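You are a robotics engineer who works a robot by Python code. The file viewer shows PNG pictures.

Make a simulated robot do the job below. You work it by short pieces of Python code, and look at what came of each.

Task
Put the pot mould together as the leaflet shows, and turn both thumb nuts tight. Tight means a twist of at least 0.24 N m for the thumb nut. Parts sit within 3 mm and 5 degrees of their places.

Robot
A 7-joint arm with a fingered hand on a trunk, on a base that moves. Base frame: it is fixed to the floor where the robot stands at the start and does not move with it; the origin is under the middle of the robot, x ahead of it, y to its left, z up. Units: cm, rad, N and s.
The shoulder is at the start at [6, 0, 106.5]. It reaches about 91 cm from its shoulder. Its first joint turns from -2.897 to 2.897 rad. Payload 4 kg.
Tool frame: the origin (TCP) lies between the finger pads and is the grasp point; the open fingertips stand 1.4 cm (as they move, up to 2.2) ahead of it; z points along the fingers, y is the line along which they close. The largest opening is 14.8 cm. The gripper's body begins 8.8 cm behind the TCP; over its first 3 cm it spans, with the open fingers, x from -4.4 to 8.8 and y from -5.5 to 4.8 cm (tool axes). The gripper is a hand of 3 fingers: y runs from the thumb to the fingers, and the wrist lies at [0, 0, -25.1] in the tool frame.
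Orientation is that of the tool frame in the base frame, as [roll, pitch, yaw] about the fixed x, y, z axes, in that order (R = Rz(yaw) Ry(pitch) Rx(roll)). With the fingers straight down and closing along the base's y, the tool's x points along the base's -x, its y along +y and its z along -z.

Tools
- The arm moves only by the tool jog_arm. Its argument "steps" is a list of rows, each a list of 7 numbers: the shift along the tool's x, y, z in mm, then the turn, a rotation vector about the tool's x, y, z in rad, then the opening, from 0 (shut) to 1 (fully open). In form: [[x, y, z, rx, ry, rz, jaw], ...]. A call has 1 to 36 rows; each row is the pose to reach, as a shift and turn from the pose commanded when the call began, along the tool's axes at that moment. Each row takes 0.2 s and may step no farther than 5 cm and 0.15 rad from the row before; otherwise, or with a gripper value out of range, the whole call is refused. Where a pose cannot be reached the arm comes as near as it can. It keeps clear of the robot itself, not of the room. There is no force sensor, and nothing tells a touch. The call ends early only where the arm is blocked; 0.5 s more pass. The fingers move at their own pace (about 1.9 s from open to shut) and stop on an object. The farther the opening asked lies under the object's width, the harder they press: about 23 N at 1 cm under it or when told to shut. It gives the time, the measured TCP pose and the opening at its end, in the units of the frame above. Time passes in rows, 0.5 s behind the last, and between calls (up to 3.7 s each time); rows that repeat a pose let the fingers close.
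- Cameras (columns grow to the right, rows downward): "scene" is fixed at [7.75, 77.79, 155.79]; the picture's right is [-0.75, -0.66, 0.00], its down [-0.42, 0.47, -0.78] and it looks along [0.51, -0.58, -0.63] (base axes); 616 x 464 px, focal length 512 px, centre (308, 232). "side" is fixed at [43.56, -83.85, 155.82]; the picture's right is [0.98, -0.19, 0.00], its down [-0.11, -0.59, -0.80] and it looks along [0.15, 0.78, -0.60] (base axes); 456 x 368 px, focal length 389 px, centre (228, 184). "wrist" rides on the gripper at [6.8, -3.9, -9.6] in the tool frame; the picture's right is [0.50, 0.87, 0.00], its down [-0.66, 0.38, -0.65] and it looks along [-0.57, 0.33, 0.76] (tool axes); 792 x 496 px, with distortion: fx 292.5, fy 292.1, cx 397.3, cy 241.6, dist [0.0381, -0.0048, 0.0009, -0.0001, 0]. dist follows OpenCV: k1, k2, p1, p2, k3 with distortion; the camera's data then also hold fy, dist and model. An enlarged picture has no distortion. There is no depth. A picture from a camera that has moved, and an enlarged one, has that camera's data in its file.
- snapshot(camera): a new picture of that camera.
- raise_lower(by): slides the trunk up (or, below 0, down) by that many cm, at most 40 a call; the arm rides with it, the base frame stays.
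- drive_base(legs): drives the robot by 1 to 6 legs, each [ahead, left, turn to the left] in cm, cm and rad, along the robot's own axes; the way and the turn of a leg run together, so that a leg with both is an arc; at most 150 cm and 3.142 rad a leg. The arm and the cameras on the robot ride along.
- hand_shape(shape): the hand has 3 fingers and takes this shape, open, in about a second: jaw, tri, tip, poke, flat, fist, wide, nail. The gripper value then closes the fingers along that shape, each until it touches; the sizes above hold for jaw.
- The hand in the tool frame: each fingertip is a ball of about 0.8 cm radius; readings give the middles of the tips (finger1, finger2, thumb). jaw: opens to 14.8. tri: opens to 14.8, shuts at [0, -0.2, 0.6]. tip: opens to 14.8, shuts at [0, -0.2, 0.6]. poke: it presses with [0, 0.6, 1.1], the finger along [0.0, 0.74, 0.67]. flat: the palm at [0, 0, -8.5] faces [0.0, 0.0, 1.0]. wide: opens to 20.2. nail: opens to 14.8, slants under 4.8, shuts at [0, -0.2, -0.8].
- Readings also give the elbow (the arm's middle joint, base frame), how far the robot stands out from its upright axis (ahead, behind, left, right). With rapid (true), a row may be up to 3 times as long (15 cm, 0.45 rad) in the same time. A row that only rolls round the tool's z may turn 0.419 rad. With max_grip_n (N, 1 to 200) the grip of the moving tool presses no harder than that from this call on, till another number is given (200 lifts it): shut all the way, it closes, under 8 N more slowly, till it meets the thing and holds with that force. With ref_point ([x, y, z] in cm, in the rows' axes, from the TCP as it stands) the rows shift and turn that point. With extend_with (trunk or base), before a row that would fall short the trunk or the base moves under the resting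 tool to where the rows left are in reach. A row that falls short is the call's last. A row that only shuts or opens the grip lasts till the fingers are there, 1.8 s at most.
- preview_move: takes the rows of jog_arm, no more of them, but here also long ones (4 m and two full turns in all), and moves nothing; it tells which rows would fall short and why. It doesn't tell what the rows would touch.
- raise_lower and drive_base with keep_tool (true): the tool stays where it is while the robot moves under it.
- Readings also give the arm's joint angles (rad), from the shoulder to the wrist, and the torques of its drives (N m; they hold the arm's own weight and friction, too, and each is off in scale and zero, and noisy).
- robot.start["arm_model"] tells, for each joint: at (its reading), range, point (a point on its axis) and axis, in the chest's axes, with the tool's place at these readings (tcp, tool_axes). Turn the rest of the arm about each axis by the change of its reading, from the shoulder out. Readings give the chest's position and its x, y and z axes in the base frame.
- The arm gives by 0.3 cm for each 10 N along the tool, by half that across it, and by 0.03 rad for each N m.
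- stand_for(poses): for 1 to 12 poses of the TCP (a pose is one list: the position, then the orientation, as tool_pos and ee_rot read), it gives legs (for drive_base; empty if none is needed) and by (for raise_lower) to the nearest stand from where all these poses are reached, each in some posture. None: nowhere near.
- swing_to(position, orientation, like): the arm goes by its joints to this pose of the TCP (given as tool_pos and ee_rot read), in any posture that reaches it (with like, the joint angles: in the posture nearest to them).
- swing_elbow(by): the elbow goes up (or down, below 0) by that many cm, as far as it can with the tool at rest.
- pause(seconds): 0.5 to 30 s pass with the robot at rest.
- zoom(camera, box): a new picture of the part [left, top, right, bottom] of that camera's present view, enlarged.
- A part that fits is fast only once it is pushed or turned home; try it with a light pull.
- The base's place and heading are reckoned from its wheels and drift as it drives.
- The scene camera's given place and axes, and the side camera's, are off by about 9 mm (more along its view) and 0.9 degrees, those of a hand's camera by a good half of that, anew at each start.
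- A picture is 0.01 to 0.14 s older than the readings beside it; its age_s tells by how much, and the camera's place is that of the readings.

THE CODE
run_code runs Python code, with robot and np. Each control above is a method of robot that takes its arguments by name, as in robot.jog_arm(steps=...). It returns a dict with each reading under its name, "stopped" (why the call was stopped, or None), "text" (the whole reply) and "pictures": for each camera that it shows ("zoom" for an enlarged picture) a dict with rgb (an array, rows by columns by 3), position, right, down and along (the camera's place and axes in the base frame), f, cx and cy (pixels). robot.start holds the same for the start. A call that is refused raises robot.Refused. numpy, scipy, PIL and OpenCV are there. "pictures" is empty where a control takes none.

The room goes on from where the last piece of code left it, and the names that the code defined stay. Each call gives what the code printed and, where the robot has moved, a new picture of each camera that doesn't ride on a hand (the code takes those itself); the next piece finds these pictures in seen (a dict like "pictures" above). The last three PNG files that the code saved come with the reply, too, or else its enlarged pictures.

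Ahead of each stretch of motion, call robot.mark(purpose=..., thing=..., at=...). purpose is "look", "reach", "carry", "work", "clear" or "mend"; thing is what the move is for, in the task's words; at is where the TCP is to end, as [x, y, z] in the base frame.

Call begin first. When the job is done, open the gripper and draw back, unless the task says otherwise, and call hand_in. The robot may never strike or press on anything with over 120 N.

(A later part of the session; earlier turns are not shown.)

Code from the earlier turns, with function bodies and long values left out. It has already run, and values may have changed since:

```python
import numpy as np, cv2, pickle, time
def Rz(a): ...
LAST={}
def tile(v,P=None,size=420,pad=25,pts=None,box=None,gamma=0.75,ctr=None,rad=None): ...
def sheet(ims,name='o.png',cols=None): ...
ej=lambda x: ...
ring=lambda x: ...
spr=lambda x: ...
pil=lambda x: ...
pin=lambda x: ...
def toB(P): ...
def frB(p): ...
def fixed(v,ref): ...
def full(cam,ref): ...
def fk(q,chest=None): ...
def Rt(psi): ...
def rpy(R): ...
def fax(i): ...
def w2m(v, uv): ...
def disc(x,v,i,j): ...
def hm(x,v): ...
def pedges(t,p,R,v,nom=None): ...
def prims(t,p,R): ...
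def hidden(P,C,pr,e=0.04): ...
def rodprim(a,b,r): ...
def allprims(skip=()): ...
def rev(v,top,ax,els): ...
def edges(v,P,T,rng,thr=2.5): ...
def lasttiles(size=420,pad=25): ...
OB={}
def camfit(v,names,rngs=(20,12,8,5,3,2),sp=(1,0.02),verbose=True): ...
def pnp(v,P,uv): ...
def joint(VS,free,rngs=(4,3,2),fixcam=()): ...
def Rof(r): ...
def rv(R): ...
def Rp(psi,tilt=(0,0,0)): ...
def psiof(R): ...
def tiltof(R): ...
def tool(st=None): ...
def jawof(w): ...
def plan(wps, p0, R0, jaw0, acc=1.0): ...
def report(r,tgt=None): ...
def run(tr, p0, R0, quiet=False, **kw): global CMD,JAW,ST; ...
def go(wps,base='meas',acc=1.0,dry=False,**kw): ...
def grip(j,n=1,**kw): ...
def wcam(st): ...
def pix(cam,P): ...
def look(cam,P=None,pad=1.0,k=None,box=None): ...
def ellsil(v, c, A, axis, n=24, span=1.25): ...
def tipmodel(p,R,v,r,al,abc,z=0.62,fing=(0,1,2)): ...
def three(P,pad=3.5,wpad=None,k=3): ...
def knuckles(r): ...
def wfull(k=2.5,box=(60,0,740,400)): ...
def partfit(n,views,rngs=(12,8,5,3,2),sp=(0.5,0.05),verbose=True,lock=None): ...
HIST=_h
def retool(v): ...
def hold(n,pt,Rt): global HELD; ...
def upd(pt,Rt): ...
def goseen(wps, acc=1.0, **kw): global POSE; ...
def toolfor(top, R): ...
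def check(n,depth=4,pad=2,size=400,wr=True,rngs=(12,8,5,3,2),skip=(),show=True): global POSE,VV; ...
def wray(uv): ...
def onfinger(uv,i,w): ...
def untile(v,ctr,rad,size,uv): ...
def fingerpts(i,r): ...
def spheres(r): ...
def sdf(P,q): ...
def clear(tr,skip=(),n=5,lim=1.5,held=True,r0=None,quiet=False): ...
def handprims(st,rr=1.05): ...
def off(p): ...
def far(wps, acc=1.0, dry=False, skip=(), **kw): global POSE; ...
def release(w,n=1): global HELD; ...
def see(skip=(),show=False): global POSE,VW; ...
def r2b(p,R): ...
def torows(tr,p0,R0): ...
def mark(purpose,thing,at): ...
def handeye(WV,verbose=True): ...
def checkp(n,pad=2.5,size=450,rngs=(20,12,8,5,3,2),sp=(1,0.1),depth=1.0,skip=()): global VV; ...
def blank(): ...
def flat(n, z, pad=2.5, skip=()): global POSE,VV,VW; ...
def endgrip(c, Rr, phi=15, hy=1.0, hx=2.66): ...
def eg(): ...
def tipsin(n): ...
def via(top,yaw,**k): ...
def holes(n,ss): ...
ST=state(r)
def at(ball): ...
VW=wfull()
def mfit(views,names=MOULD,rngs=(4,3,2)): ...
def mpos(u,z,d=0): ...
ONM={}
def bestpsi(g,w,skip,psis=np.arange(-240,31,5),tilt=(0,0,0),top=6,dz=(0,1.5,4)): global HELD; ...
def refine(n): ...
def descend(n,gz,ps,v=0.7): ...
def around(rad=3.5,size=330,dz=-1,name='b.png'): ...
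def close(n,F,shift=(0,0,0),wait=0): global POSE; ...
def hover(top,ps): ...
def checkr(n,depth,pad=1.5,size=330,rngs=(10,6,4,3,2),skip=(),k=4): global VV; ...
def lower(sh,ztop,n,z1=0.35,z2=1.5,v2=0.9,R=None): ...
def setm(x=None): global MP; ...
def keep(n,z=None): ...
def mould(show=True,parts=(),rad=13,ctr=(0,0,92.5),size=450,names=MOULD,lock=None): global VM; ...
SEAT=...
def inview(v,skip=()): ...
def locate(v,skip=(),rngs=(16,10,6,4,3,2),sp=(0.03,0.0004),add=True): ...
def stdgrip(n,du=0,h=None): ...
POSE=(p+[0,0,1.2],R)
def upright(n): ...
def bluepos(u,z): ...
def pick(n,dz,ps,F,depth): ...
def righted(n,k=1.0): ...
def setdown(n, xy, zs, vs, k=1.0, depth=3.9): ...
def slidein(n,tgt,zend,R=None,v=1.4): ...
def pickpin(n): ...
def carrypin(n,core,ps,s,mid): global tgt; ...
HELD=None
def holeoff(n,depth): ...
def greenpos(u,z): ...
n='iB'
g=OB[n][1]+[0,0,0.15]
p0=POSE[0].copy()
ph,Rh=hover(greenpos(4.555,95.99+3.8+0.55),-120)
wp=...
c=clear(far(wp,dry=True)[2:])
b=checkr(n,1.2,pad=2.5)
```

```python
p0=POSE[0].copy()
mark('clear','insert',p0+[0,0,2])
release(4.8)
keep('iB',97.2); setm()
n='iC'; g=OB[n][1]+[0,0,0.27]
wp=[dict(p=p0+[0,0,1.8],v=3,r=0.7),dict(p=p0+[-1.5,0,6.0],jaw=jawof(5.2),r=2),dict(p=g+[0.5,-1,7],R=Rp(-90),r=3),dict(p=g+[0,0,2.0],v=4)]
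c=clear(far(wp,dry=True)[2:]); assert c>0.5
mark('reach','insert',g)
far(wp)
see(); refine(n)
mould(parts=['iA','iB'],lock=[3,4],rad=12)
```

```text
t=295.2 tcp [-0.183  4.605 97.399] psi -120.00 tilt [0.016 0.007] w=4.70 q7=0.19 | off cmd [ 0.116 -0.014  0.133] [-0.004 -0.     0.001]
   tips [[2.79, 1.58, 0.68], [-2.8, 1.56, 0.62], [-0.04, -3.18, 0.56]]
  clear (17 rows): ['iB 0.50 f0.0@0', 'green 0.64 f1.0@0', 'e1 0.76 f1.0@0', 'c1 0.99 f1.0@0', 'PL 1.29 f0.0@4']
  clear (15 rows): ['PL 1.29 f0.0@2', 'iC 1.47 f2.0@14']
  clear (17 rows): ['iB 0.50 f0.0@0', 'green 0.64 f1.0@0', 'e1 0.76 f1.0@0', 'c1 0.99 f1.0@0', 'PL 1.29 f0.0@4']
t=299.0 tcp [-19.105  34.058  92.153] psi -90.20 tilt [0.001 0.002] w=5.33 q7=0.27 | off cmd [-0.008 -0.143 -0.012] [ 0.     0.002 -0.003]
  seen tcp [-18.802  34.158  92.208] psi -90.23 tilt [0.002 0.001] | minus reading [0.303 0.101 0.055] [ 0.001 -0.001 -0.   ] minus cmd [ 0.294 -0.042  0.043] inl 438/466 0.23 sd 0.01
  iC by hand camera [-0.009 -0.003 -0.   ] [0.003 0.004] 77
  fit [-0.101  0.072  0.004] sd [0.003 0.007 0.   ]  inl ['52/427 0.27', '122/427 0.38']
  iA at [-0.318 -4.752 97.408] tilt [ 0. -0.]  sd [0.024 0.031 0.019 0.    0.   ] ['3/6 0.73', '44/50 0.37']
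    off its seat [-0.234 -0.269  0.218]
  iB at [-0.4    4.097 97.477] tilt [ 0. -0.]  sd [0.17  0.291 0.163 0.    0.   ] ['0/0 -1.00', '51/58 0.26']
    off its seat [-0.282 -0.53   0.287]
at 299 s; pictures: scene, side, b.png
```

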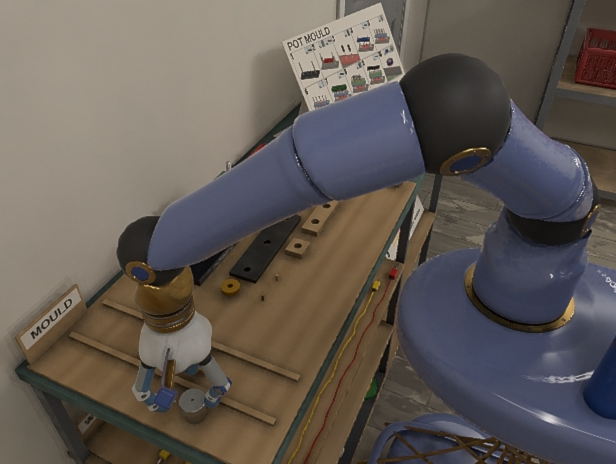

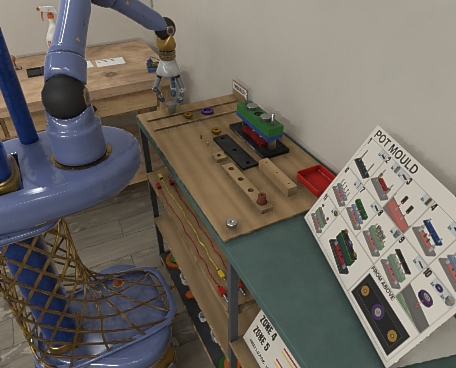

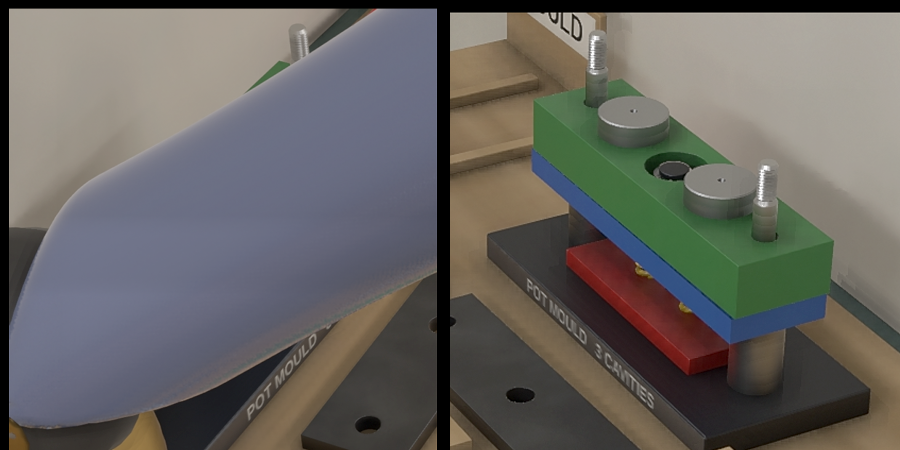

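```python
ONM['iA']=(-4.495,97.21,0,-0.026); ONM['iB']=(4.50,97.21,0,0.0); setm()
pick(n,0.30,-90,10,3.8)
print(HELD[1])
```

```text
t=300.5 tcp [-19.534  34.175  89.993] psi -89.74 tilt [0.001 0.003] w=5.33 q7=0.25 | off cmd [-0.123 -0.096  0.028] [0.002 0.005 0.001]
  seen tcp [-19.206  34.241  90.026] psi -89.71 tilt [0.001 0.002] | minus reading [0.328 0.066 0.033] [ 0.001 -0.001  0.001] minus cmd [ 0.205 -0.03   0.061] inl 275/286 0.28 sd 0.009
  miss [-0.085  0.008  0.018]
t=302.2 tcp [-19.211  34.243  89.922] psi -89.74 tilt [0.001 0.003] w=3.59 q7=0.25 | off cmd [ 0.115 -0.021 -0.043] [0.002 0.005 0.001]
   tips [[2.04, 1.1, 0.65], [-2.14, 1.18, 0.47], [-0.06, -2.46, 0.54]]
  seen tcp [-19.049  34.251  90.03 ] psi -89.74 tilt [0.001 0.002] | minus reading [0.163 0.008 0.109] [ 0.    -0.001  0.   ] minus cmd [ 0.277 -0.013  0.066] inl 199/207 0.23 sd 0.011
  iC at [-19.168  34.172  89.711] tilt [0. 0.]  sd [0.006 0.005 0.008 0.002 0.002] ['15/30 0.96', '39/66 0.86', '56/66 0.46']
  in hand [-0.078 -0.119  0.32 ] tilt [ 0.001 -0.002]
  bottom [-19.17   34.174  85.911]
  in hand [-0.078 -0.119  0.32 ] tilt [ 0.001 -0.002]
[-0.078 -0.119  0.32 ]
at 302 s; pictures: scene, side, b.png
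```

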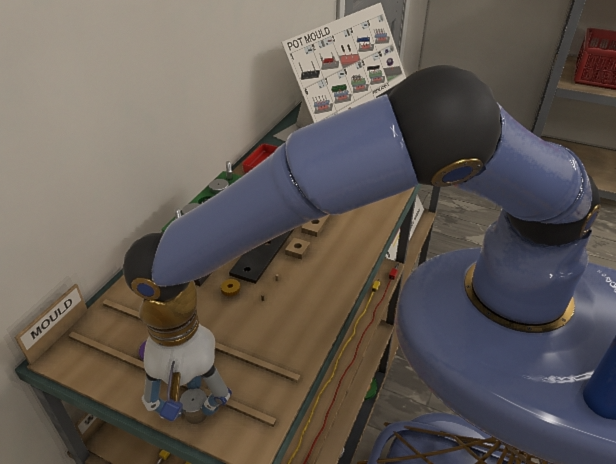

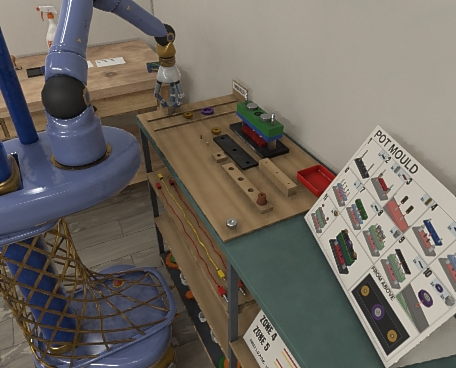

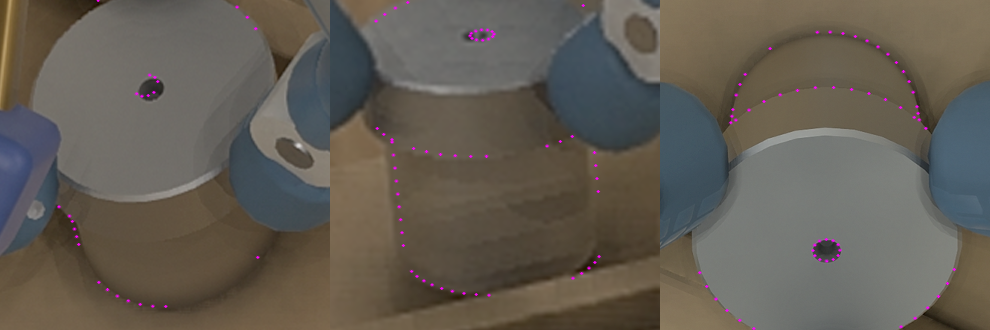

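```python
mark('carry','insert',hover(greenpos(0,98.0),-90)[0])
goseen([dict(p=POSE[0]+[0,0,1.3],v=0.8)])
print(ST['fingertips'])
checkr(n,3.8)
```

```text
t=303.5 tcp [-19.397  34.253  91.285] psi -89.74 tilt [0.001 0.003] w=3.59 q7=0.26 | off cmd [-0.066 -0.013  0.02 ] [0.002 0.005 0.001]
[[2.04, 1.1, 0.65], [-2.04, 1.26, 0.57], [-0.06, -2.46, 0.54]]
  seen tcp [-19.138  34.36   91.321] psi -89.71 tilt [0.002 0.002] | minus reading [0.259 0.107 0.036] [ 0.001 -0.001  0.001] minus cmd [0.193 0.093 0.056] inl 309/317 0.19 sd 0.011
  iC at [-19.235  34.289  91.033] tilt [-0.006  0.041]  sd [0.006 0.006 0.008 0.002 0.003] ['28/37 0.37', '54/69 0.63', '32/47 0.59']
  in hand [-0.071 -0.097  0.287] tilt [0.007 0.039]
  bottom [-19.392  34.268  87.237]
at 303 s; pictures: scene, side, b.png
```

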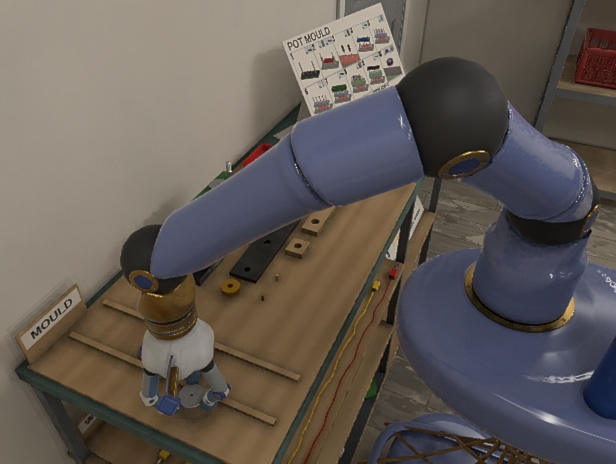

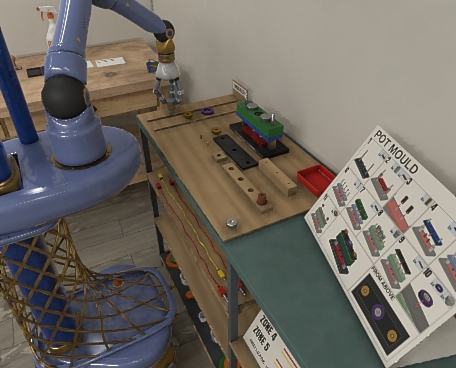

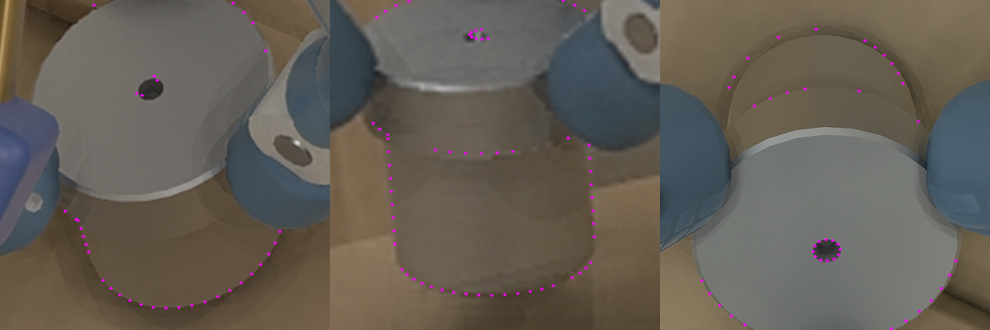

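```python
upright(n)
p0=POSE[0].copy()
ph,Rh=hover(greenpos(0,95.99+3.8+0.55),-90)
wp=[dict(p=p0+[0.5,-1.0,6],r=3),dict(p=ph+[-9,1.5,2.3],R=Rh,r=4),dict(p=ph+[0,0,1.4],r=0.9),dict(p=ph,v=1.8)]
c=clear(far(wp,dry=True)[2:]); assert c>0.4
far(wp)
print(ST['fingertips'])
b=checkr(n,3.8)
print(greenpos(0,0)-b, greenpos(0,0)-OB[n][1])
for z in (98.6,98.4,98.2,98.0):
    h=HELD; pz=hover(greenpos(0,z),-90)[0]; print(z); clear([(pz,Rh,jawof(4.2))],held=False,skip=[n])
```

```text
in hand [-0.071 -0.097  0.287] tilt [ 0.002 -0.002]
  clear (18 rows): ['green 0.57 held@17', 'iA 0.95 held@15', 'e1 0.97 held@17', 'c1 0.99 held@17', 'iB 1.04 held@15']
  clear (16 rows): ['green 0.57 held@15', 'iA 0.95 held@13', 'e1 0.97 held@15', 'c1 0.99 held@15', 'iB 1.04 held@13']
  clear (18 rows): ['green 0.57 held@17', 'iA 0.95 held@15', 'e1 0.97 held@17', 'c1 0.99 held@17', 'iB 1.04 held@15']
t=307.3 tcp [ -0.261   0.018 100.884] psi -90.09 tilt [0.001 0.001] w=3.52 q7=-0.36 | off cmd [-0.068 -0.081  0.135] [ 0.     0.001 -0.001]
[[2.03, 1.22, 0.58], [-2.18, 1.22, 0.53], [-0.06, -2.46, 0.54]]
  seen tcp [ -0.122   0.004 100.807] psi -90.02 tilt [-0.002 -0.001] | minus reading [ 0.139 -0.014 -0.077] [-0.002 -0.002  0.001] minus cmd [ 0.071 -0.095  0.057] inl 432/570 0.53 sd 0.006
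  iC at [ -0.243  -0.071 100.545] tilt [-0.027 -0.006]  sd [0.006 0.006 0.005 0.002 0.002] ['54/75 0.68', '64/78 0.42', '52/61 0.49']
  in hand [-0.075 -0.122  0.262] tilt [ 0.025 -0.005]
  bottom [-0.219 -0.172 96.747]
[  0.102   0.2   -96.747] [   0.126    0.099 -100.545]
98.6
  clear (1 rows): ['iB 0.33 f0.0@0', 'iA 0.35 f1.0@0', 'green 1.45 f0.0@0']
98.4
  clear (1 rows): ['iB 0.16 f0.0@0', 'iA 0.17 f1.0@0', 'green 1.25 f0.0@0']
98.2
  clear (1 rows): ['iB -0.01 f0.0@0', 'iA 0.01 f1.0@0', 'green 1.05 f0.0@0']
98.0
  clear (1 rows): ['iB -0.17 f0.0@0', 'iA -0.15 f1.0@0', 'green 0.85 f0.0@0']
at 307 s; pictures: scene, side, b.png
```

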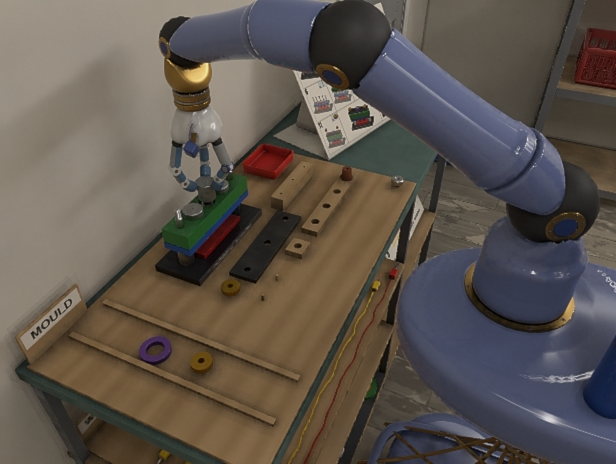

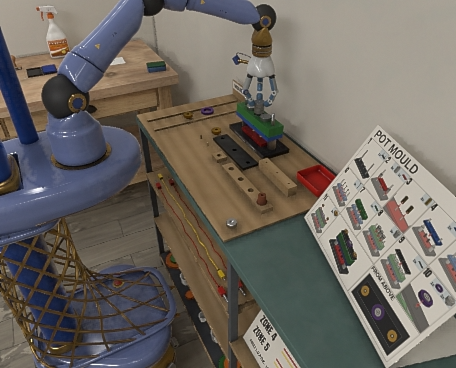

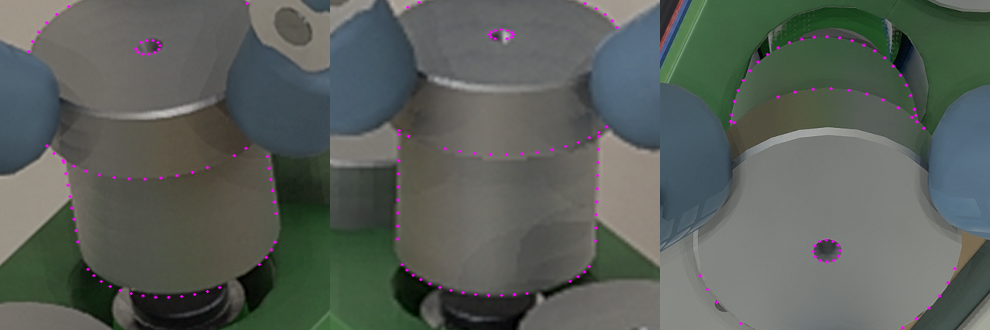

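```python
setdown(n,greenpos(0,0),[100.15,99.2,98.1],[0.3,0.45,0.6],k=0.6,depth=3.8)
print(ST['fingertips'])
b=checkr(n,1.2,pad=2.5)
```

```text
t=309.1 tcp [-0.134  0.212 98.38 ] psi -90.09 tilt [0.014 0.007] w=3.49 q7=-0.36 | off cmd [-0.058 -0.027  0.075] [-0.003  0.004 -0.001]
[[2.03, 1.22, 0.58], [-2.1, 1.29, 0.6], [-0.06, -2.46, 0.54]]
  seen tcp [ 0.002  0.225 98.308] psi -90.01 tilt [0.011 0.005] | minus reading [ 0.136  0.013 -0.072] [-0.002 -0.002  0.001] minus cmd [ 0.078 -0.013  0.003] inl 390/592 0.63 sd 0.005
  iC at [-0.103  0.149 98.   ] tilt [0.008 0.004]  sd [0.006 0.005 0.006 0.004 0.005] ['37/42 0.56', '35/42 0.34', '40/43 0.30']
  in hand [-0.08  -0.104  0.308] tilt [ 0.003 -0.001]
  bottom [-0.108  0.159 96.8  ]
at 309 s; pictures: scene, side, b.png
```

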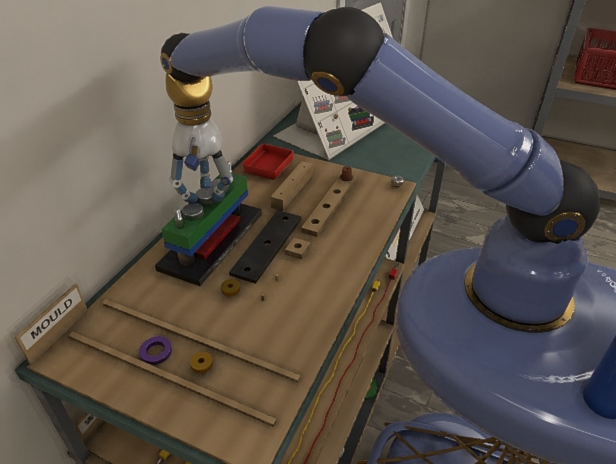

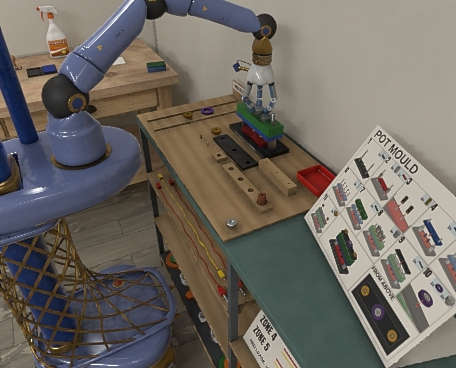

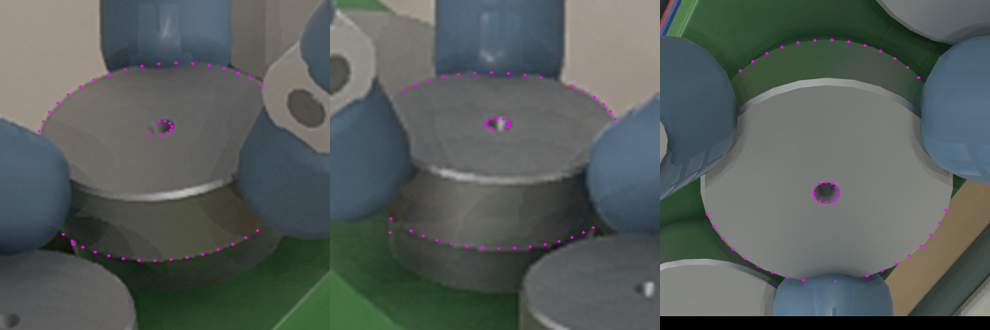

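```python
p0=POSE[0].copy()
mark('clear','insert',p0+[0,0,2])
release(4.4)
ONM['iC']=(0,97.21,0,0); setm()
n='black'; c=OB[n][1]; P=[c+[a,b,z] for a in(-10,7) for b in (-13,13) for z in (0.5,-1)]
vs=[look('scene',P,pad=1),look('side',P,pad=1)]
partfit(n,vs,rngs=(5,3,2))
sheet([tile(v,LAST['model'](LAST['x'],v)[0][m[2]],700,ctr=c+[-2,0,0],rad=15) for v,m in zip(vs,LAST['M'])],'b.png')
for k in ['wb','cb','ejb','base','nA','pot','bush']: print(k,OB[k][1],np.arctan2(OB[k][2][1,0],OB[k][2][0,0]))
```

```text
t=310.4 tcp [-0.121  0.261 98.31 ] psi -90.20 tilt [0.014 0.006] w=4.27 q7=-0.36 | off cmd [-0.045  0.022  0.004] [-0.003  0.003 -0.003]
   tips [[2.46, 1.49, 0.57], [-2.48, 1.42, 0.56], [-0.05, -3.0, 0.63]]
  black at [-11.053  -3.339  86.908] tilt [0.001 0.001] yaw 1.5986 sd [0.003 0.004 0.004 0.    0.002] ['202/205 0.32', '187/189 0.32']
wb [-17.188  -4.559  87.295] 1.5707963267948963
cb [-17.185 -22.255  87.292] 1.5707963267948963
ejb [ -7.078 -23.252  88.93 ] 1.5707963267948963
base [-0.101  0.058 87.509] 1.5755120804492266
nA [-10.913  10.784  87.525] 0.0
pot [-17.22  -31.377  89.94 ] 0.0
bush [-28.456 -35.173  88.05 ] 0.0
at 310 s; pictures: scene, side, b.png
```

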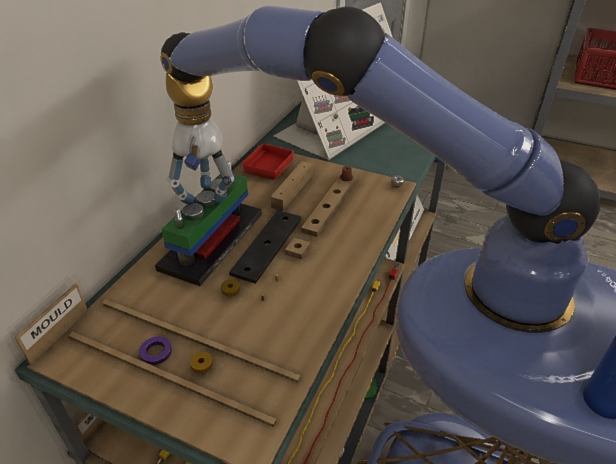

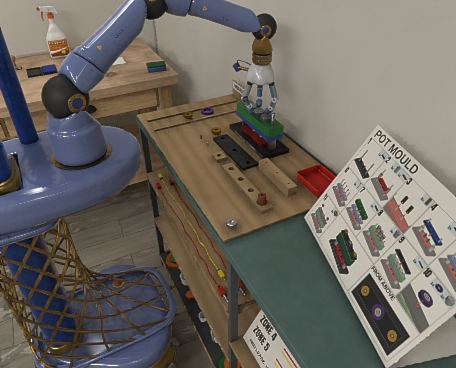

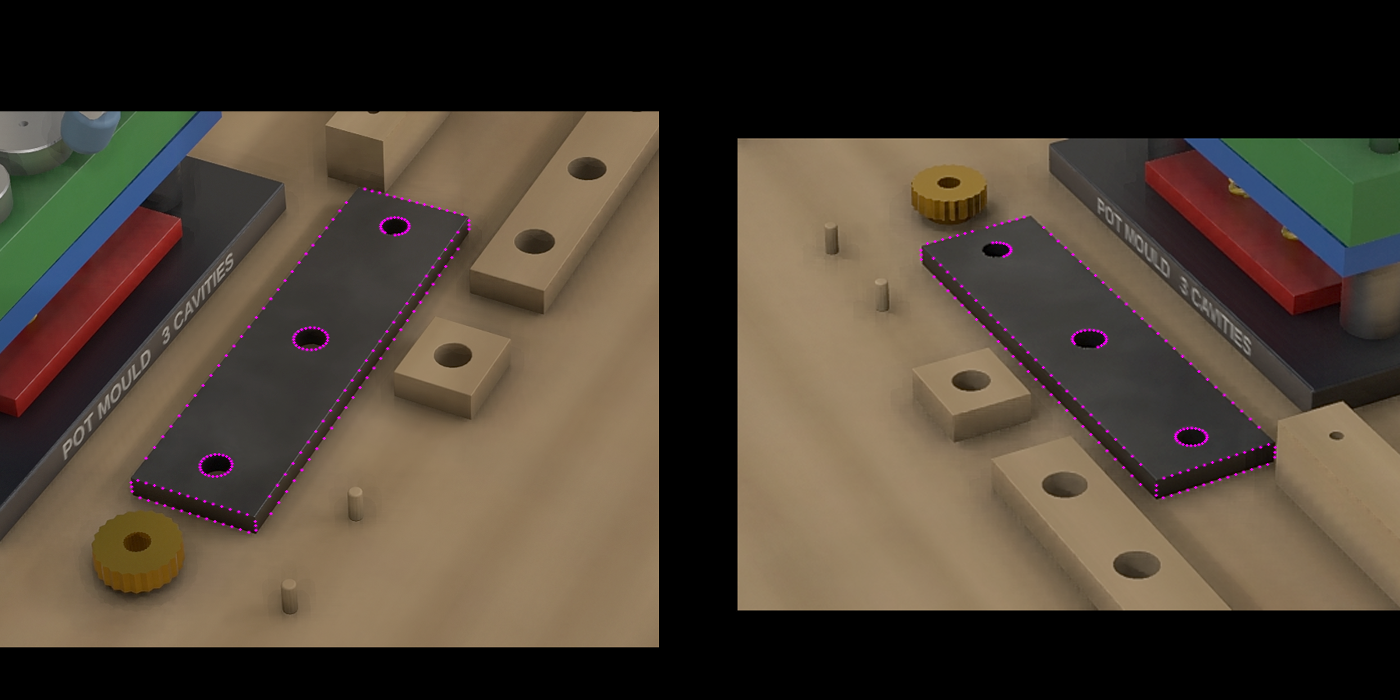

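```python
print(len(HIST),type(HIST[0]))
h=HIST[10]
print([type(x) for x in h] if not isinstance(h,dict) else h.keys())
print(str(h)[:1500])
blank()
```

```text
152 <class 'tuple'>
[<class 'dict'>, <class 'tuple'>]
({'stopped': None, 'time_s': 28.7, 'tool_pos': [73.21, 36.32, 104.53], 'ee_rot': [3.141, -0.004, 1.84], 'grip_width': 2.27, 'shape': 'jaw', 'fingertips': [[1.68, 1.01, 0.66], [-1.63, 0.89, 0.54], [0.0, -1.87, 0.64]], 'joint angles': [-0.426, 0.819, -0.609, 1.121, 0.447, 1.326, -0.108], 'joint torques': [-0.35, -13.84, -4.7, -5.34, 0.14, -0.04, -0.05], 'elbow': [41.74, 29.87, 134.64], "joints allow a turn about the tool's z of": [3.316, -3.142], 'trunk travel left (down, up)': [-57.0, 2.0], 'robot x, y, heading': [14.11, 12.01, 0.294], 'stands out': [68.1, 30.7, 33.2, 30.0], 'chest position': [14.42, 11.82, 113.3], 'chest axes': [[0.957, 0.2902, -0.0002], [-0.2902, 0.957, -0.0001], [0.0002, 0.0002, 1.0]]}, (array([ 73.089,  36.278, 104.395]), array([[-0.269,  0.963,  0.003],
       [ 0.963,  0.269, -0.001],
       [-0.001,  0.002, -1.   ]])))
at 310 s; pictures: b.png
```

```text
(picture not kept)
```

```python
for i,(s,c) in enumerate(HIST):
    if 30<s['time_s']<162 and s['grip_width']>3.5 or (40<s['time_s']<125):
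        print(i,s['time_s'],s['shape'],np.round(s['tool_pos'],1).tolist(),np.round(s['ee_rot'],2).tolist(),'w',s['grip_width'],s['fingertips'])
blank()
```

```text
12 32.5 jaw [73.2, 36.5, 92.0] [3.14, -0.0, 1.84] w 3.89 [[2.38, 1.45, 0.63], [-2.39, 1.25, 0.6], [0.03, -2.68, 0.6]]
13 37.8 jaw [72.7, 46.4, 89.8] [3.08, 0.0, -2.88] w 8.62 [[4.42, 2.53, 0.61], [-4.51, 2.54, 0.64], [0.02, -5.09, 0.58]]
14 39.7 jaw [72.6, 47.6, 88.4] [3.08, -0.0, -2.88] w 8.71 [[4.42, 2.53, 0.61], [-4.51, 2.54, 0.64], [-0.06, -5.23, 0.64]]
15 41.3 jaw [72.8, 46.6, 89.2] [3.14, 0.01, -2.87] w 8.7 [[4.42, 2.53, 0.61], [-4.51, 2.54, 0.64], [-0.06, -5.23, 0.64]]
16 42.6 jaw [72.8, 46.4, 87.5] [-3.14, 0.0, -2.87] w 8.7 [[4.42, 2.53, 0.61], [-4.51, 2.54, 0.64], [-0.06, -5.23, 0.64]]
17 43.9 jaw [72.6, 46.5, 87.4] [3.14, -0.0, -2.87] w 7.78 [[4.02, 2.35, 0.53], [-3.96, 2.39, 0.59], [-0.03, -4.79, 0.56]]
18 44.6 jaw [72.6, 46.5, 87.3] [-3.14, 0.0, -2.87] w 6.62 [[2.43, 2.08, 0.37], [-2.58, 2.15, 0.42], [0.05, -4.63, 0.58]]
19 45.8 jaw [72.6, 46.5, 88.8] [3.14, 0.0, -2.87] w 6.07 [[1.88, 2.02, 0.28], [-1.97, 1.99, 0.26], [0.03, -4.44, 0.56]]
20 48.0 jaw [72.8, 46.5, 87.6] [-3.14, 0.0, -2.87] w 8.96 [[4.4, 2.46, 0.59], [-4.53, 2.59, 0.62], [-0.03, -5.55, 0.58]]
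21 49.8 jaw [72.8, 46.7, 87.6] [3.14, 0.0, -2.87] w 6.5 [[2.46, 1.95, 0.42], [-2.41, 2.03, 0.28], [0.02, -4.5, 0.55]]
22 51.1 jaw [72.8, 46.6, 87.4] [3.14, 0.0, -2.87] w 8.76 [[4.48, 2.62, 0.58], [-4.48, 2.59, 0.57], [-0.03, -5.16, 0.64]]
23 52.0 jaw [73.0, 46.6, 87.4] [-3.13, 0.0, -2.87] w 8.77 [[4.46, 2.68, 0.55], [-4.48, 2.59, 0.57], [-0.03, -5.16, 0.64]]
24 53.3 jaw [73.0, 46.6, 87.4] [-3.13, 0.0, -2.87] w 7.82 [[4.17, 2.41, 0.62], [-4.11, 2.43, 0.66], [0.02, -4.6, 0.63]]
25 54.8 jaw [73.0, 46.5, 88.5] [-3.12, -0.0, -2.87] w 6.97 [[3.79, 2.15, 0.49], [-3.68, 2.14, 0.6], [0.02, -4.31, 0.59]]
26 55.6 jaw [73.0, 46.5, 88.5] [-3.12, -0.0, -2.87] w 8.57 [[4.38, 2.53, 0.59], [-4.35, 2.48, 0.53], [0.03, -5.16, 0.57]]
27 56.6 jaw [73.1, 46.5, 87.4] [-3.13, -0.0, -2.9] w 8.59 [[4.41, 2.58, 0.55], [-4.35, 2.48, 0.53], [0.03, -5.16, 0.57]]
28 57.9 jaw [73.0, 46.5, 87.5] [-3.14, -0.0, -2.9] w 7.62 [[3.66, 2.18, 0.61], [-3.89, 2.32, 0.62], [0.01, -4.82, 0.59]]
29 58.6 jaw [73.0, 46.6, 87.5] [-3.14, 0.0, -2.9] w 7.55 [[3.66, 2.18, 0.61], [-3.7, 2.23, 0.54], [0.01, -4.82, 0.59]]
30 60.9 jaw [73.0, 46.5, 88.5] [-3.13, -0.01, -2.9] w 6.43 [[2.42, 1.92, 0.35], [-2.5, 2.01, 0.36], [-0.04, -4.59, 0.6]]
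31 61.9 jaw [72.9, 46.5, 88.0] [-3.13, -0.0, -2.9] w 6.48 [[2.57, 1.8, 0.42], [-2.5, 2.01, 0.36], [0.05, -4.69, 0.57]]
32 63.5 jaw [73.0, 46.5, 87.8] [-3.13, -0.01, -2.9] w 8.92 [[4.38, 2.6, 0.62], [-4.43, 2.61, 0.62], [-0.01, -5.42, 0.61]]
33 65.5 jaw [73.0, 46.3, 87.4] [-3.12, 0.0, -2.9] w 7.53 [[3.76, 2.21, 0.6], [-3.61, 2.26, 0.61], [-0.04, -4.83, 0.53]]
34 66.1 jaw [73.0, 46.4, 87.4] [3.14, 0.0, -2.9] w 7.44 [[3.6, 2.09, 0.52], [-3.7, 2.11, 0.58], [-0.01, -4.85, 0.54]]
35 67.8 jaw [73.1, 46.5, 88.4] [3.14, 0.0, -2.9] w 6.64 [[2.48, 1.94, 0.4], [-2.62, 1.94, 0.44], [0.0, -4.71, 0.65]]
36 69.3 jaw [72.6, 46.4, 90.3] [3.02, -0.02, -2.9] w 2.78 [[1.44, 0.88, 0.55], [-1.53, 0.94, 0.64], [0.02, -2.69, 0.62]]
37 74.2 jaw [64.5, 42.0, 89.3] [3.13, 0.01, -2.6] w 2.06 [[1.44, 0.88, 0.55], [-1.53, 0.94, 0.64], [-0.02, -1.87, 0.63]]
38 76.6 jaw [70.3, 44.4, 88.2] [-3.14, -0.0, -2.58] w 3.38 [[1.6, 0.87, 0.42], [-1.72, 1.07, 0.41], [0.08, -2.2, 0.41]]
39 78.3 jaw [68.2, 43.8, 88.4] [-3.14, 0.01, -2.57] w 3.45 [[2.29, 1.27, 0.53], [-2.2, 1.52, 0.61], [0.0, -2.79, 0.73]]
40 80.3 jaw [72.7, 46.4, 88.8] [-3.14, -0.01, -2.84] w 8.67 [[4.33, 2.6, 0.65], [-4.36, 2.47, 0.63], [-0.02, -5.05, 0.61]]
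41 81.3 jaw [72.8, 46.5, 87.5] [3.14, 0.0, -2.83] w 8.67 [[4.33, 2.6, 0.65], [-4.36, 2.47, 0.63], [-0.02, -5.05, 0.61]]
42 82.5 jaw [72.7, 46.5, 87.5] [3.14, 0.0, -2.83] w 7.55 [[3.48, 2.12, 0.58], [-3.8, 2.2, 0.43], [-0.06, -4.9, 0.61]]
43 84.9 jaw [63.1, 43.4, 87.5] [3.14, 0.0, -2.86] w 6.78 [[2.68, 1.7, 0.5], [-2.84, 1.69, 0.52], [-0.06, -4.9, 0.61]]
44 86.3 jaw [63.1, 43.4, 87.5] [3.14, 0.0, -2.87] w 9.37 [[4.71, 2.72, 0.58], [-4.58, 2.68, 0.64], [0.03, -5.67, 0.55]]
45 88.8 jaw [61.6, 40.3, 89.1] [3.14, 0.0, -2.15] w 9.29 [[4.71, 2.72, 0.58], [-4.72, 2.76, 0.59], [0.0, -5.39, 0.58]]
46 90.8 jaw [61.6, 40.1, 87.5] [3.14, 0.0, -2.15] w 9.27 [[4.71, 2.72, 0.58], [-4.72, 2.76, 0.59], [0.0, -5.39, 0.58]]
47 92.1 jaw [61.6, 40.1, 87.4] [3.14, 0.0, -2.15] w 7.16 [[4.31, 2.48, 0.61], [-4.28, 2.49, 0.59], [-0.04, -3.9, 0.61]]
48 93.2 jaw [61.6, 40.1, 87.4] [3.14, 0.0, -2.15] w 5.96 [[3.91, 2.19, 0.42], [-4.2, 2.43, 0.63], [-0.01, -2.74, 0.48]]
49 94.7 jaw [61.6, 40.2, 89.0] [3.14, 0.0, -2.15] w 6.0 [[3.77, 2.33, 0.38], [-4.13, 2.47, 0.64], [0.07, -2.7, 0.5]]
50 99.6 jaw [73.2, 30.4, 93.5] [3.14, 0.02, 2.51] w 3.89 [[2.9, 1.6, 0.56], [-2.69, 1.61, 0.62], [0.01, -2.0, 0.62]]
51 103.4 jaw [69.8, 26.6, 93.5] [3.1, 0.07, 2.89] w 8.99 [[4.59, 2.72, 0.62], [-4.66, 2.59, 0.49], [-0.04, -5.3, 0.59]]
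52 105.1 jaw [69.5, 26.4, 91.5] [3.1, 0.06, 2.89] w 8.99 [[4.59, 2.72, 0.62], [-4.66, 2.59, 0.49], [-0.04, -5.3, 0.59]]
53 107.0 jaw [71.1, 26.5, 88.5] [3.09, 0.08, 2.89] w 8.99 [[4.59, 2.72, 0.62], [-4.66, 2.59, 0.49], [-0.04, -5.3, 0.59]]
54 108.3 jaw [71.1, 26.5, 88.5] [3.09, 0.08, 2.89] w 7.29 [[3.54, 1.92, 0.6], [-4.31, 2.5, 0.55], [-0.02, -4.41, 0.58]]
55 109.3 jaw [70.9, 26.4, 88.5] [3.09, 0.08, 2.89] w 6.2 [[2.73, 1.0, 0.48], [-4.25, 2.41, 0.57], [0.03, -3.77, 0.49]]
56 111.4 jaw [73.7, 27.9, 92.6] [3.1, 0.08, 2.88] w 5.97 [[2.48, 0.9, 0.51], [-4.35, 2.52, 0.58], [0.01, -3.36, 0.53]]
57 113.3 jaw [73.7, 27.8, 89.1] [3.11, 0.08, 2.87] w 5.98 [[2.45, 0.84, 0.46], [-4.35, 2.52, 0.58], [0.01, -3.36, 0.53]]
58 115.9 jaw [73.7, 27.9, 89.3] [3.11, 0.08, 2.87] w 9.1 [[4.68, 2.73, 0.58], [-4.68, 2.75, 0.62], [0.0, -5.27, 0.58]]
59 121.6 jaw [75.6, -6.7, 90.9] [-3.14, 0.0, 0.33] w 1.98 [[1.63, 0.91, 0.66], [-1.57, 0.91, 0.67], [0.0, -1.86, 0.61]]
60 123.1 jaw [75.4, -6.8, 89.2] [-3.14, 0.0, 0.32] w 1.98 [[1.63, 0.91, 0.66], [-1.57, 0.91, 0.67], [0.0, -1.86, 0.61]]
61 124.3 jaw [75.4, -6.8, 88.9] [-3.14, 0.0, 0.32] w 1.11 [[1.12, 0.59, 0.64], [-1.17, 0.7, 0.66], [0.03, -1.29, 0.6]]
71 148.5 jaw [55.4, 8.8, 89.6] [-3.14, -0.0, 1.84] w 8.87 [[4.48, 2.59, 0.6], [-4.49, 2.62, 0.51], [0.04, -5.22, 0.61]]
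72 149.9 jaw [55.3, 8.9, 87.4] [3.14, 0.0, 1.84] w 8.87 [[4.48, 2.59, 0.6], [-4.49, 2.62, 0.51], [0.04, -5.22, 0.61]]
73 152.0 jaw [55.2, 8.8, 87.4] [3.14, 0.0, 1.84] w 7.3 [[3.69, 2.29, 0.61], [-3.57, 2.22, 0.6], [-0.01, -4.73, 0.62]]
74 154.1 jaw [55.3, 8.9, 88.7] [3.14, 0.0, 1.84] w 6.51 [[2.4, 1.92, 0.3], [-2.32, 2.0, 0.4], [-0.01, -4.73, 0.62]]
75 155.8 jaw [55.8, 10.3, 92.7] [-3.13, -0.01, 1.83] w 6.54 [[2.37, 1.79, 0.41], [-2.29, 1.78, 0.39], [-0.07, -4.8, 0.66]]
76 159.0 jaw [76.9, 28.4, 102.1] [-3.13, -0.04, 1.83] w 6.57 [[2.5, 1.69, 0.47], [-2.29, 1.78, 0.39], [0.03, -4.92, 0.6]]
77 161.1 jaw [76.8, 28.4, 99.2] [-3.13, -0.04, 1.84] w 6.57 [[2.5, 1.69, 0.47], [-2.29, 1.78, 0.39], [0.03, -4.92, 0.6]]
at 310 s; pictures: b.png
```

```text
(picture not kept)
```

```python
n='black'; c,Rb=OB[n][1].copy(),OB[n][2].copy(); yb=np.degrees(np.arctan2(Rb[1,0],Rb[0,0]))-90; Q=Rz(np.radians(yb)); print(c,yb)
for du in (0,-0.3,-0.6):
  for dd in (-1.3,-1.4):
    for w in (8.7,9.0):
        g=np.r_[(c+Q@[dd,du,0])[:2],87.36]; print(du,dd,w,end=''); clear([(g+[0,0,z],Rp(yb-30),jawof(w)) for z in (1.5,0.7,0)],skip=['board'],lim=1.0)
print(spheres(5.25))
blank()
```

```text
0  clear (3 rows): ['black 0.18 f1.0@2', 'base 0.67 f1.0@2', 'cb 0.69 f2.0@2', 'wb 0.86 f2.0@2']
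-0.6 -1.3 8.7  clear (3 rows): ['black 0.09 f2.0@2', 'cb 0.57 f2.0@2', 'base 0.67 f1.0@2']
-0.6 -1.3 9.0  clear (3 rows): ['black 0.16 f2.0@2', 'cb 0.43 f2.0@2', 'base 0.58 f1.0@2']
-0.6 -1.4 8.7  clear (3 rows): ['black 0.04 f1.0@2', 'cb 0.54 f2.0@2', 'base 0.75 f1.0@2']
-0.6 -1.4 9.0  clear (3 rows): ['black 0.18 f1.0@2', 'cb 0.41 f2.0@2', 'base 0.67 f1.0@2']
(array([[  4.63 ,   2.673,   0.389],
       [  4.791,   2.766,  -0.052],
       [  4.951,   2.858,  -0.493],
       [  5.111,   2.951,  -0.934],
       [  5.271,   3.043,  -1.375],
       [  5.271,   3.043,  -1.375],
       [  5.291,   3.054,  -2.021],
       [  5.31 ,   3.066,  -2.666],
       [  5.329,   3.077,  -3.311],
       [  5.349,   3.088,  -3.956],
       [  5.368,   3.099,  -4.601],
       [  5.368,   3.099,  -4.601],
       [  5.01 ,   2.892,  -5.258],
       [  4.651,   2.685,  -5.915],
       [  4.292,   2.478,  -6.572],
       [  3.934,   2.271,  -7.229],
       [  3.575,   2.064,  -7.886],
       [  3.217,   1.857,  -8.543],
       [  2.858,   1.65 ,  -9.2  ],
       [  5.368,   3.099,  -4.601],
       [ -4.63 ,   2.673,   0.389],
       [ -4.791,   2.766,  -0.052],
       [ -4.951,   2.858,  -0.493],
       [ -5.111,   2.951,  -0.934],
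       [ -5.271,   3.043,  -1.375],
       [ -5.271,   3.043,  -1.375],
       [ -5.291,   3.054,  -2.021],
       [ -5.31 ,   3.066,  -2.666],
       [ -5.329,   3.077,  -3.311],
       [ -5.349,   3.088,  -3.956],
       [ -5.368,   3.099,  -4.601],
       [ -5.368,   3.099,  -4.601],
       [ -5.01 ,   2.892,  -5.258],
       [ -4.651,   2.685,  -5.915],
       [ -4.292,   2.478,  -6.572],
       [ -3.934,   2.271,  -7.229],
       [ -3.575,   2.064,  -7.886],
       [ -3.217,   1.857,  -8.543],
       [ -2.858,   1.65 ,  -9.2  ],
       [ -5.368,   3.099,  -4.601],
       [ -0.   ,  -5.303,   0.376],
       [ -0.   ,  -5.413,  -0.136],
       [ -0.   ,  -5.524,  -0.647],
       [ -0.   ,  -5.634,  -1.159],
       [ -0.   ,  -5.745,  -1.67 ],
       [ -0.   ,  -5.745,  -1.67 ],
       [ -0.   ,  -5.848,  -2.288],
       [ -0.   ,  -5.951,  -2.905],
       [ -0.   ,  -6.054,  -3.522],
       [ -0.   ,  -6.157,  -4.14 ],
       [ -0.   ,  -6.26 ,  -4.757],
       [ -0.   ,  -6.26 ,  -4.757],
       [ -0.   ,  -5.837,  -5.392],
       [ -0.   ,  -5.414,  -6.026],
       [ -0.   ,  -4.991,  -6.661],
       [ -0.   ,  -4.569,  -7.296],
       [ -0.   ,  -4.146,  -7.931],
       [ -0.   ,  -3.723,  -8.565],
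       [ -0.   ,  -3.3  ,  -9.2  ],
       [ -0.   ,  -6.26 ,  -4.757],
       [  0.   ,   0.   ,  -9.5  ],
       [  1.2  ,   0.   ,  -9.5  ],
       [  0.6  ,   1.039,  -9.5  ],
       [ -0.6  ,   1.039,  -9.5  ],
       [ -1.2  ,   0.   ,  -9.5  ],
       [ -0.6  ,  -1.039,  -9.5  ],
       [  0.6  ,  -1.039,  -9.5  ],
       [  2.4  ,   0.   ,  -9.5  ],
       [  2.078,   1.2  ,  -9.5  ],
       [  1.2  ,   2.078,  -9.5  ],
       [  0.   ,   2.4  ,  -9.5  ],
       [ -1.2  ,   2.078,  -9.5  ],
       [ -2.078,   1.2  ,  -9.5  ],
       [ -2.4  ,   0.   ,  -9.5  ],
       [ -2.078,  -1.2  ,  -9.5  ],
       [ -1.2  ,  -2.078,  -9.5  ],
       [ -0.   ,  -2.4  ,  -9.5  ],
       [  1.2  ,  -2.078,  -9.5  ],
       [  2.078,  -1.2  ,  -9.5  ],
       [  3.7  ,   0.   ,  -9.5  ],
       [  3.574,   0.958,  -9.5  ],
       [  3.204,   1.85 ,  -9.5  ],
       [  2.616,   2.616,  -9.5  ],
       [  1.85 ,   3.204,  -9.5  ],
       [  0.958,   3.574,  -9.5  ],
       [  0.   ,   3.7  ,  -9.5  ],
       [ -0.958,   3.574,  -9.5  ],
       [ -1.85 ,   3.204,  -9.5  ],
       [ -2.616,   2.616,  -9.5  ],
       [ -3.204,   1.85 ,  -9.5  ],
       [ -3.574,   0.958,  -9.5  ],
       [ -3.7  ,   0.   ,  -9.5  ],
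       [ -3.574,  -0.958,  -9.5  ],
       [ -3.204,  -1.85 ,  -9.5  ],
       [ -2.616,  -2.616,  -9.5  ],
       [ -1.85 ,  -3.204,  -9.5  ],
       [ -0.958,  -3.574,  -9.5  ],
       [ -0.   ,  -3.7  ,  -9.5  ],
       [  0.958,  -3.574,  -9.5  ],
       [  1.85 ,  -3.204,  -9.5  ],
       [  2.616,  -2.616,  -9.5  ],
       [  3.204,  -1.85 ,  -9.5  ],
       [  3.574,  -0.958,  -9.5  ],
       [  0.   ,   0.   , -11.5  ],
       [  1.2  ,   0.   , -11.5  ],
       [  0.6  ,   1.039, -11.5  ],
       [ -0.6  ,   1.039, -11.5  ],
       [ -1.2  ,   0.   , -11.5  ],
       [ -0.6  ,  -1.039, -11.5  ],
       [  0.6  ,  -1.039, -11.5  ],
       [  2.4  ,   0.   , -11.5  ],
       [  2.078,   1.2  , -11.5  ],
       [  1.2  ,   2.078, -11.5  ],
       [  0.   ,   2.4  , -11.5  ],
       [ -1.2  ,   2.078, -11.5  ],
       [ -2.078,   1.2  , -11.5  ],
       [ -2.4  ,   0.   , -11.5  ],
       [ -2.078,  -1.2  , -11.5  ],
       [ -1.2  ,  -2.078, -11.5  ],
       [ -0.   ,  -2.4  , -11.5  ],
       [  1.2  ,  -2.078, -11.5  ],
       [  2.078,  -1.2  , -11.5  ],
       [  3.7  ,   0.   , -11.5  ],
       [  3.574,   0.958, -11.5  ],
       [  3.204,   1.85 , -11.5  ],
       [  2.616,   2.616, -11.5  ],
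       [  1.85 ,   3.204, -11.5  ],
       [  0.958,   3.574, -11.5  ],
       [  0.   ,   3.7  , -11.5  ],
       [ -0.958,   3.574, -11.5  ],
       [ -1.85 ,   3.204, -11.5  ],
       [ -2.616,   2.616, -11.5  ],
       [ -3.204,   1.85 , -11.5  ],
       [ -3.574,   0.958, -11.5  ],
       [ -3.7  ,   0.   , -11.5  ],
       [ -3.574,  -0.958, -11.5  ],
       [ -3.204,  -1.85 , -11.5  ],
       [ -2.616,  -2.616, -11.5  ],
       [ -1.85 ,  -3.204, -11.5  ],
       [ -0.958,  -3.574, -11.5  ],
       [ -0.   ,  -3.7  , -11.5  ],
       [  0.958,  -3.574, -11.5  ],
       [  1.85 ,  -3.204, -11.5  ],
       [  2.616,  -2.616, -11.5  ],
       [  3.204,  -1.85 , -11.5  ],
       [  3.574,  -0.958, -11.5  ],
       [  7.5  ,  -4.45 , -11.1  ],
       [  3.75 ,  -2.225, -11.1  ],
       [  4.875,  -2.893, -11.1  ],
       [  6.   ,  -3.56 , -11.1  ]]), array([1.  , 1.  , 1.  , 1.  , 1.  , 0.95, 0.95, 0.95, 0.95, 0.95, 0.95, 1.  , 1.  , 1.  , 1.  , 1.  , 1.  , 1.  , 1.  , 1.25, 1.  , 1.  , 1.  , 1.  , 1.  ,
       0.95, 0.95, 0.95, 0.95, 0.95, 0.95, 1.  , 1.  , 1.  , 1.  , 1.  , 1.  , 1.  , 1.  , 1.25, 1.  , 1.  , 1.  , 1.  , 1.  , 0.95, 0.95, 0.95, 0.95, 0.95,
       0.95, 1.  , 1.  , 1.  , 1.  , 1.  , 1.  , 1.  , 1.  , 1.25, 1.  , 1.  , 1.  , 1.  , 1.  , 1.  , 1.  , 1.  , 1.  , 1.  , 1.  , 1.  , 1.  , 1.  , 1.  ,
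       1.  , 1.  , 1.  , 1.  , 1.  , 1.  , 1.  , 1.  , 1.  , 1.  , 1.  , 1.  , 1.  , 1.  , 1.  , 1.  , 1.  , 1.  , 1.  , 1.  , 1.  , 1.  , 1.  , 1.  , 1.  ,
       1.  , 1.  , 1.  , 1.  , 1.  , 1.  , 1.  , 1.  , 1.  , 1.  , 1.  , 1.  , 1.  , 1.  , 1.  , 1.  , 1.  , 1.  , 1.  , 1.  , 1.  , 1.  , 1.  , 1.  , 1.  ,
       1.  , 1.  , 1.  , 1.  , 1.  , 1.  , 1.  , 1.  , 1.  , 1.  , 1.  , 1.  , 1.  , 1.  , 1.  , 1.  , 1.  , 1.  , 1.  , 1.  , 1.  , 1.75, 0.7 , 0.7 , 0.7 ]), ['f0.0', 'f0.0', 'f0.0', 'f0.0', 'f0.0', 'f0.1', 'f0.1', 'f0.1', 'f0.1', 'f0.1', 'f0.1', 'f0.2', 'f0.2', 'f0.2', 'f0.2', 'f0.2', 'f0.2', 'f0.2', 'f0.2', 'k0', 'f1.0', 'f1.0', 'f1.0', 'f1.0', 'f1.0', 'f1.1', 'f1.1', 'f1.1', 'f1.1', 'f1.1', 'f1.1', 'f1.2', 'f1.2', 'f1.2', 'f1.2', 'f1.2', 'f1.2', 'f1.2', 'f1.2', 'k1', 'f2.0', 'f2.0', 'f2.0', 'f2.0', 'f2.0', 'f2.1', 'f2.1', 'f2.1', 'f2.1', 'f2.1', 'f2.1', 'f2.2', 'f2.2', 'f2.2', 'f2.2', 'f2.2', 'f2.2', 'f2.2', 'f2.2', 'k2', 'palm', 'palm', 'palm', 'palm', 'palm', 'palm', 'palm', 'palm', 'palm', 'palm', 'palm', 'palm', 'palm', 'palm', 'palm', 'palm', 'palm', 'palm', 'palm', 'palm', 'palm', 'palm', 'palm', 'palm', 'palm', 'palm', 'palm', 'palm', 'palm', 'palm', 'palm', 'palm', 'palm', 'palm', 'palm', 'palm', 'palm', 'palm', 'palm', 'palm', 'palm', 'palm', 'palm', 'palm', 'palm', 'palm', 'palm', 'palm', 'palm', 'palm', 'palm', 'palm', 'palm', 'palm', 'palm', 'palm', 'palm', 'palm', 'palm', 'palm', 'palm', 'palm', 'palm', 'palm', 'palm', 'palm', 'palm', 'palm', 'palm', 'palm', 'palm', 'palm', 'palm', 'palm', 'palm', 'palm', 'palm', 'palm', 'palm', 'palm', 'palm', 'palm', 'palm', 'palm', 'palm', 'palm', 'cam', 'arm', 'arm', 'arm'])
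at 310 s; pictures: b.png
```

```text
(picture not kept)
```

```python
g=np.r_[(c+Q@[-1.35,-0.3,0])[:2],87.34]; Rg=Rp(yb-30)
p0=POSE[0].copy()
wp=[dict(p=p0+[0,0,1.5],v=3,r=0.7),dict(p=np.array([-11.5,-1.5,100.0]),R=Rp(-55),jaw=jawof(6.5),r=3.5),dict(p=g+[0,0,5],R=Rg,jaw=jawof(9.0),r=1.5),dict(p=g+[0,0,1.8],v=3)]
cc=clear(far(wp,dry=True)[2:]); assert cc>0.3
mark('reach','black plate',g)
far(wp)
see(); print('off',POSE[0]-g)
o=OB[n][1].copy(); partfit(n,[VW],rngs=(5,3,2),lock=[2,3,4]); print(OB[n][1]-o)
mould(parts=['iA','iB','iC'],lock=[3,4],rad=12)
```

```text
clear (14 rows): ['iB 0.48 f0.0@0', 'iA 0.50 f1.0@0', 'iC 0.80 f1.0@0', 'black 1.21 f0.0@13', 'cb 1.32 f2.0@13']
  clear (12 rows): ['iA 1.20 f1.0@0', 'black 1.21 f0.0@11', 'iB 1.26 f0.0@0', 'cb 1.32 f2.0@11', 'base 1.33 f1.0@11']
  clear (14 rows): ['iB 0.48 f0.0@0', 'iA 0.50 f1.0@0', 'iC 0.80 f1.0@0', 'black 1.21 f0.0@13', 'cb 1.32 f2.0@13']
t=313.3 tcp [-12.335  -3.647  89.219] psi -28.38 tilt [0.001 0.   ] w=8.90 q7=-1.57 | off cmd [ 0.097 -0.006  0.172] [0.001 0.001 0.001]
  seen tcp [-12.28   -3.605  89.062] psi -28.29 tilt [0.001 0.001] | minus reading [ 0.054  0.042 -0.157] [-0.001  0.001  0.002] minus cmd [0.152 0.036 0.014] inl 341/519 0.76 sd 0.005
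off [0.114 0.071 1.722]
  black at [-10.986  -3.372  86.908] tilt [0.001 0.001] yaw 1.6022 sd [0.003 0.007 0.    0.    0.   ] ['69/87 0.64']
[ 0.067 -0.033 -0.   ]
  fit [-0.102  0.064  0.004] sd [0.003 0.004 0.   ]  inl ['124/427 0.34', '105/427 0.37']
  iA at [-0.117 -4.44  97.222] tilt [-0. -0.]  sd [0.007 0.008 0.006 0.    0.   ] ['51/55 0.51', '43/47 0.41']
    off its seat [-0.031  0.05   0.032]
  iB at [-0.135  4.565 97.223] tilt [-0. -0.]  sd [0.008 0.008 0.007 0.    0.   ] ['59/60 0.65', '44/50 0.38']
    off its seat [-0.017 -0.055  0.033]
  iC at [-0.176  0.111 97.225] tilt [-0. -0.]  sd [0.007 0.008 0.007 0.    0.   ] ['52/54 0.49', '50/51 0.37']
    off its seat [-0.074  0.047  0.035]
at 313 s; pictures: scene, side, b.png
```

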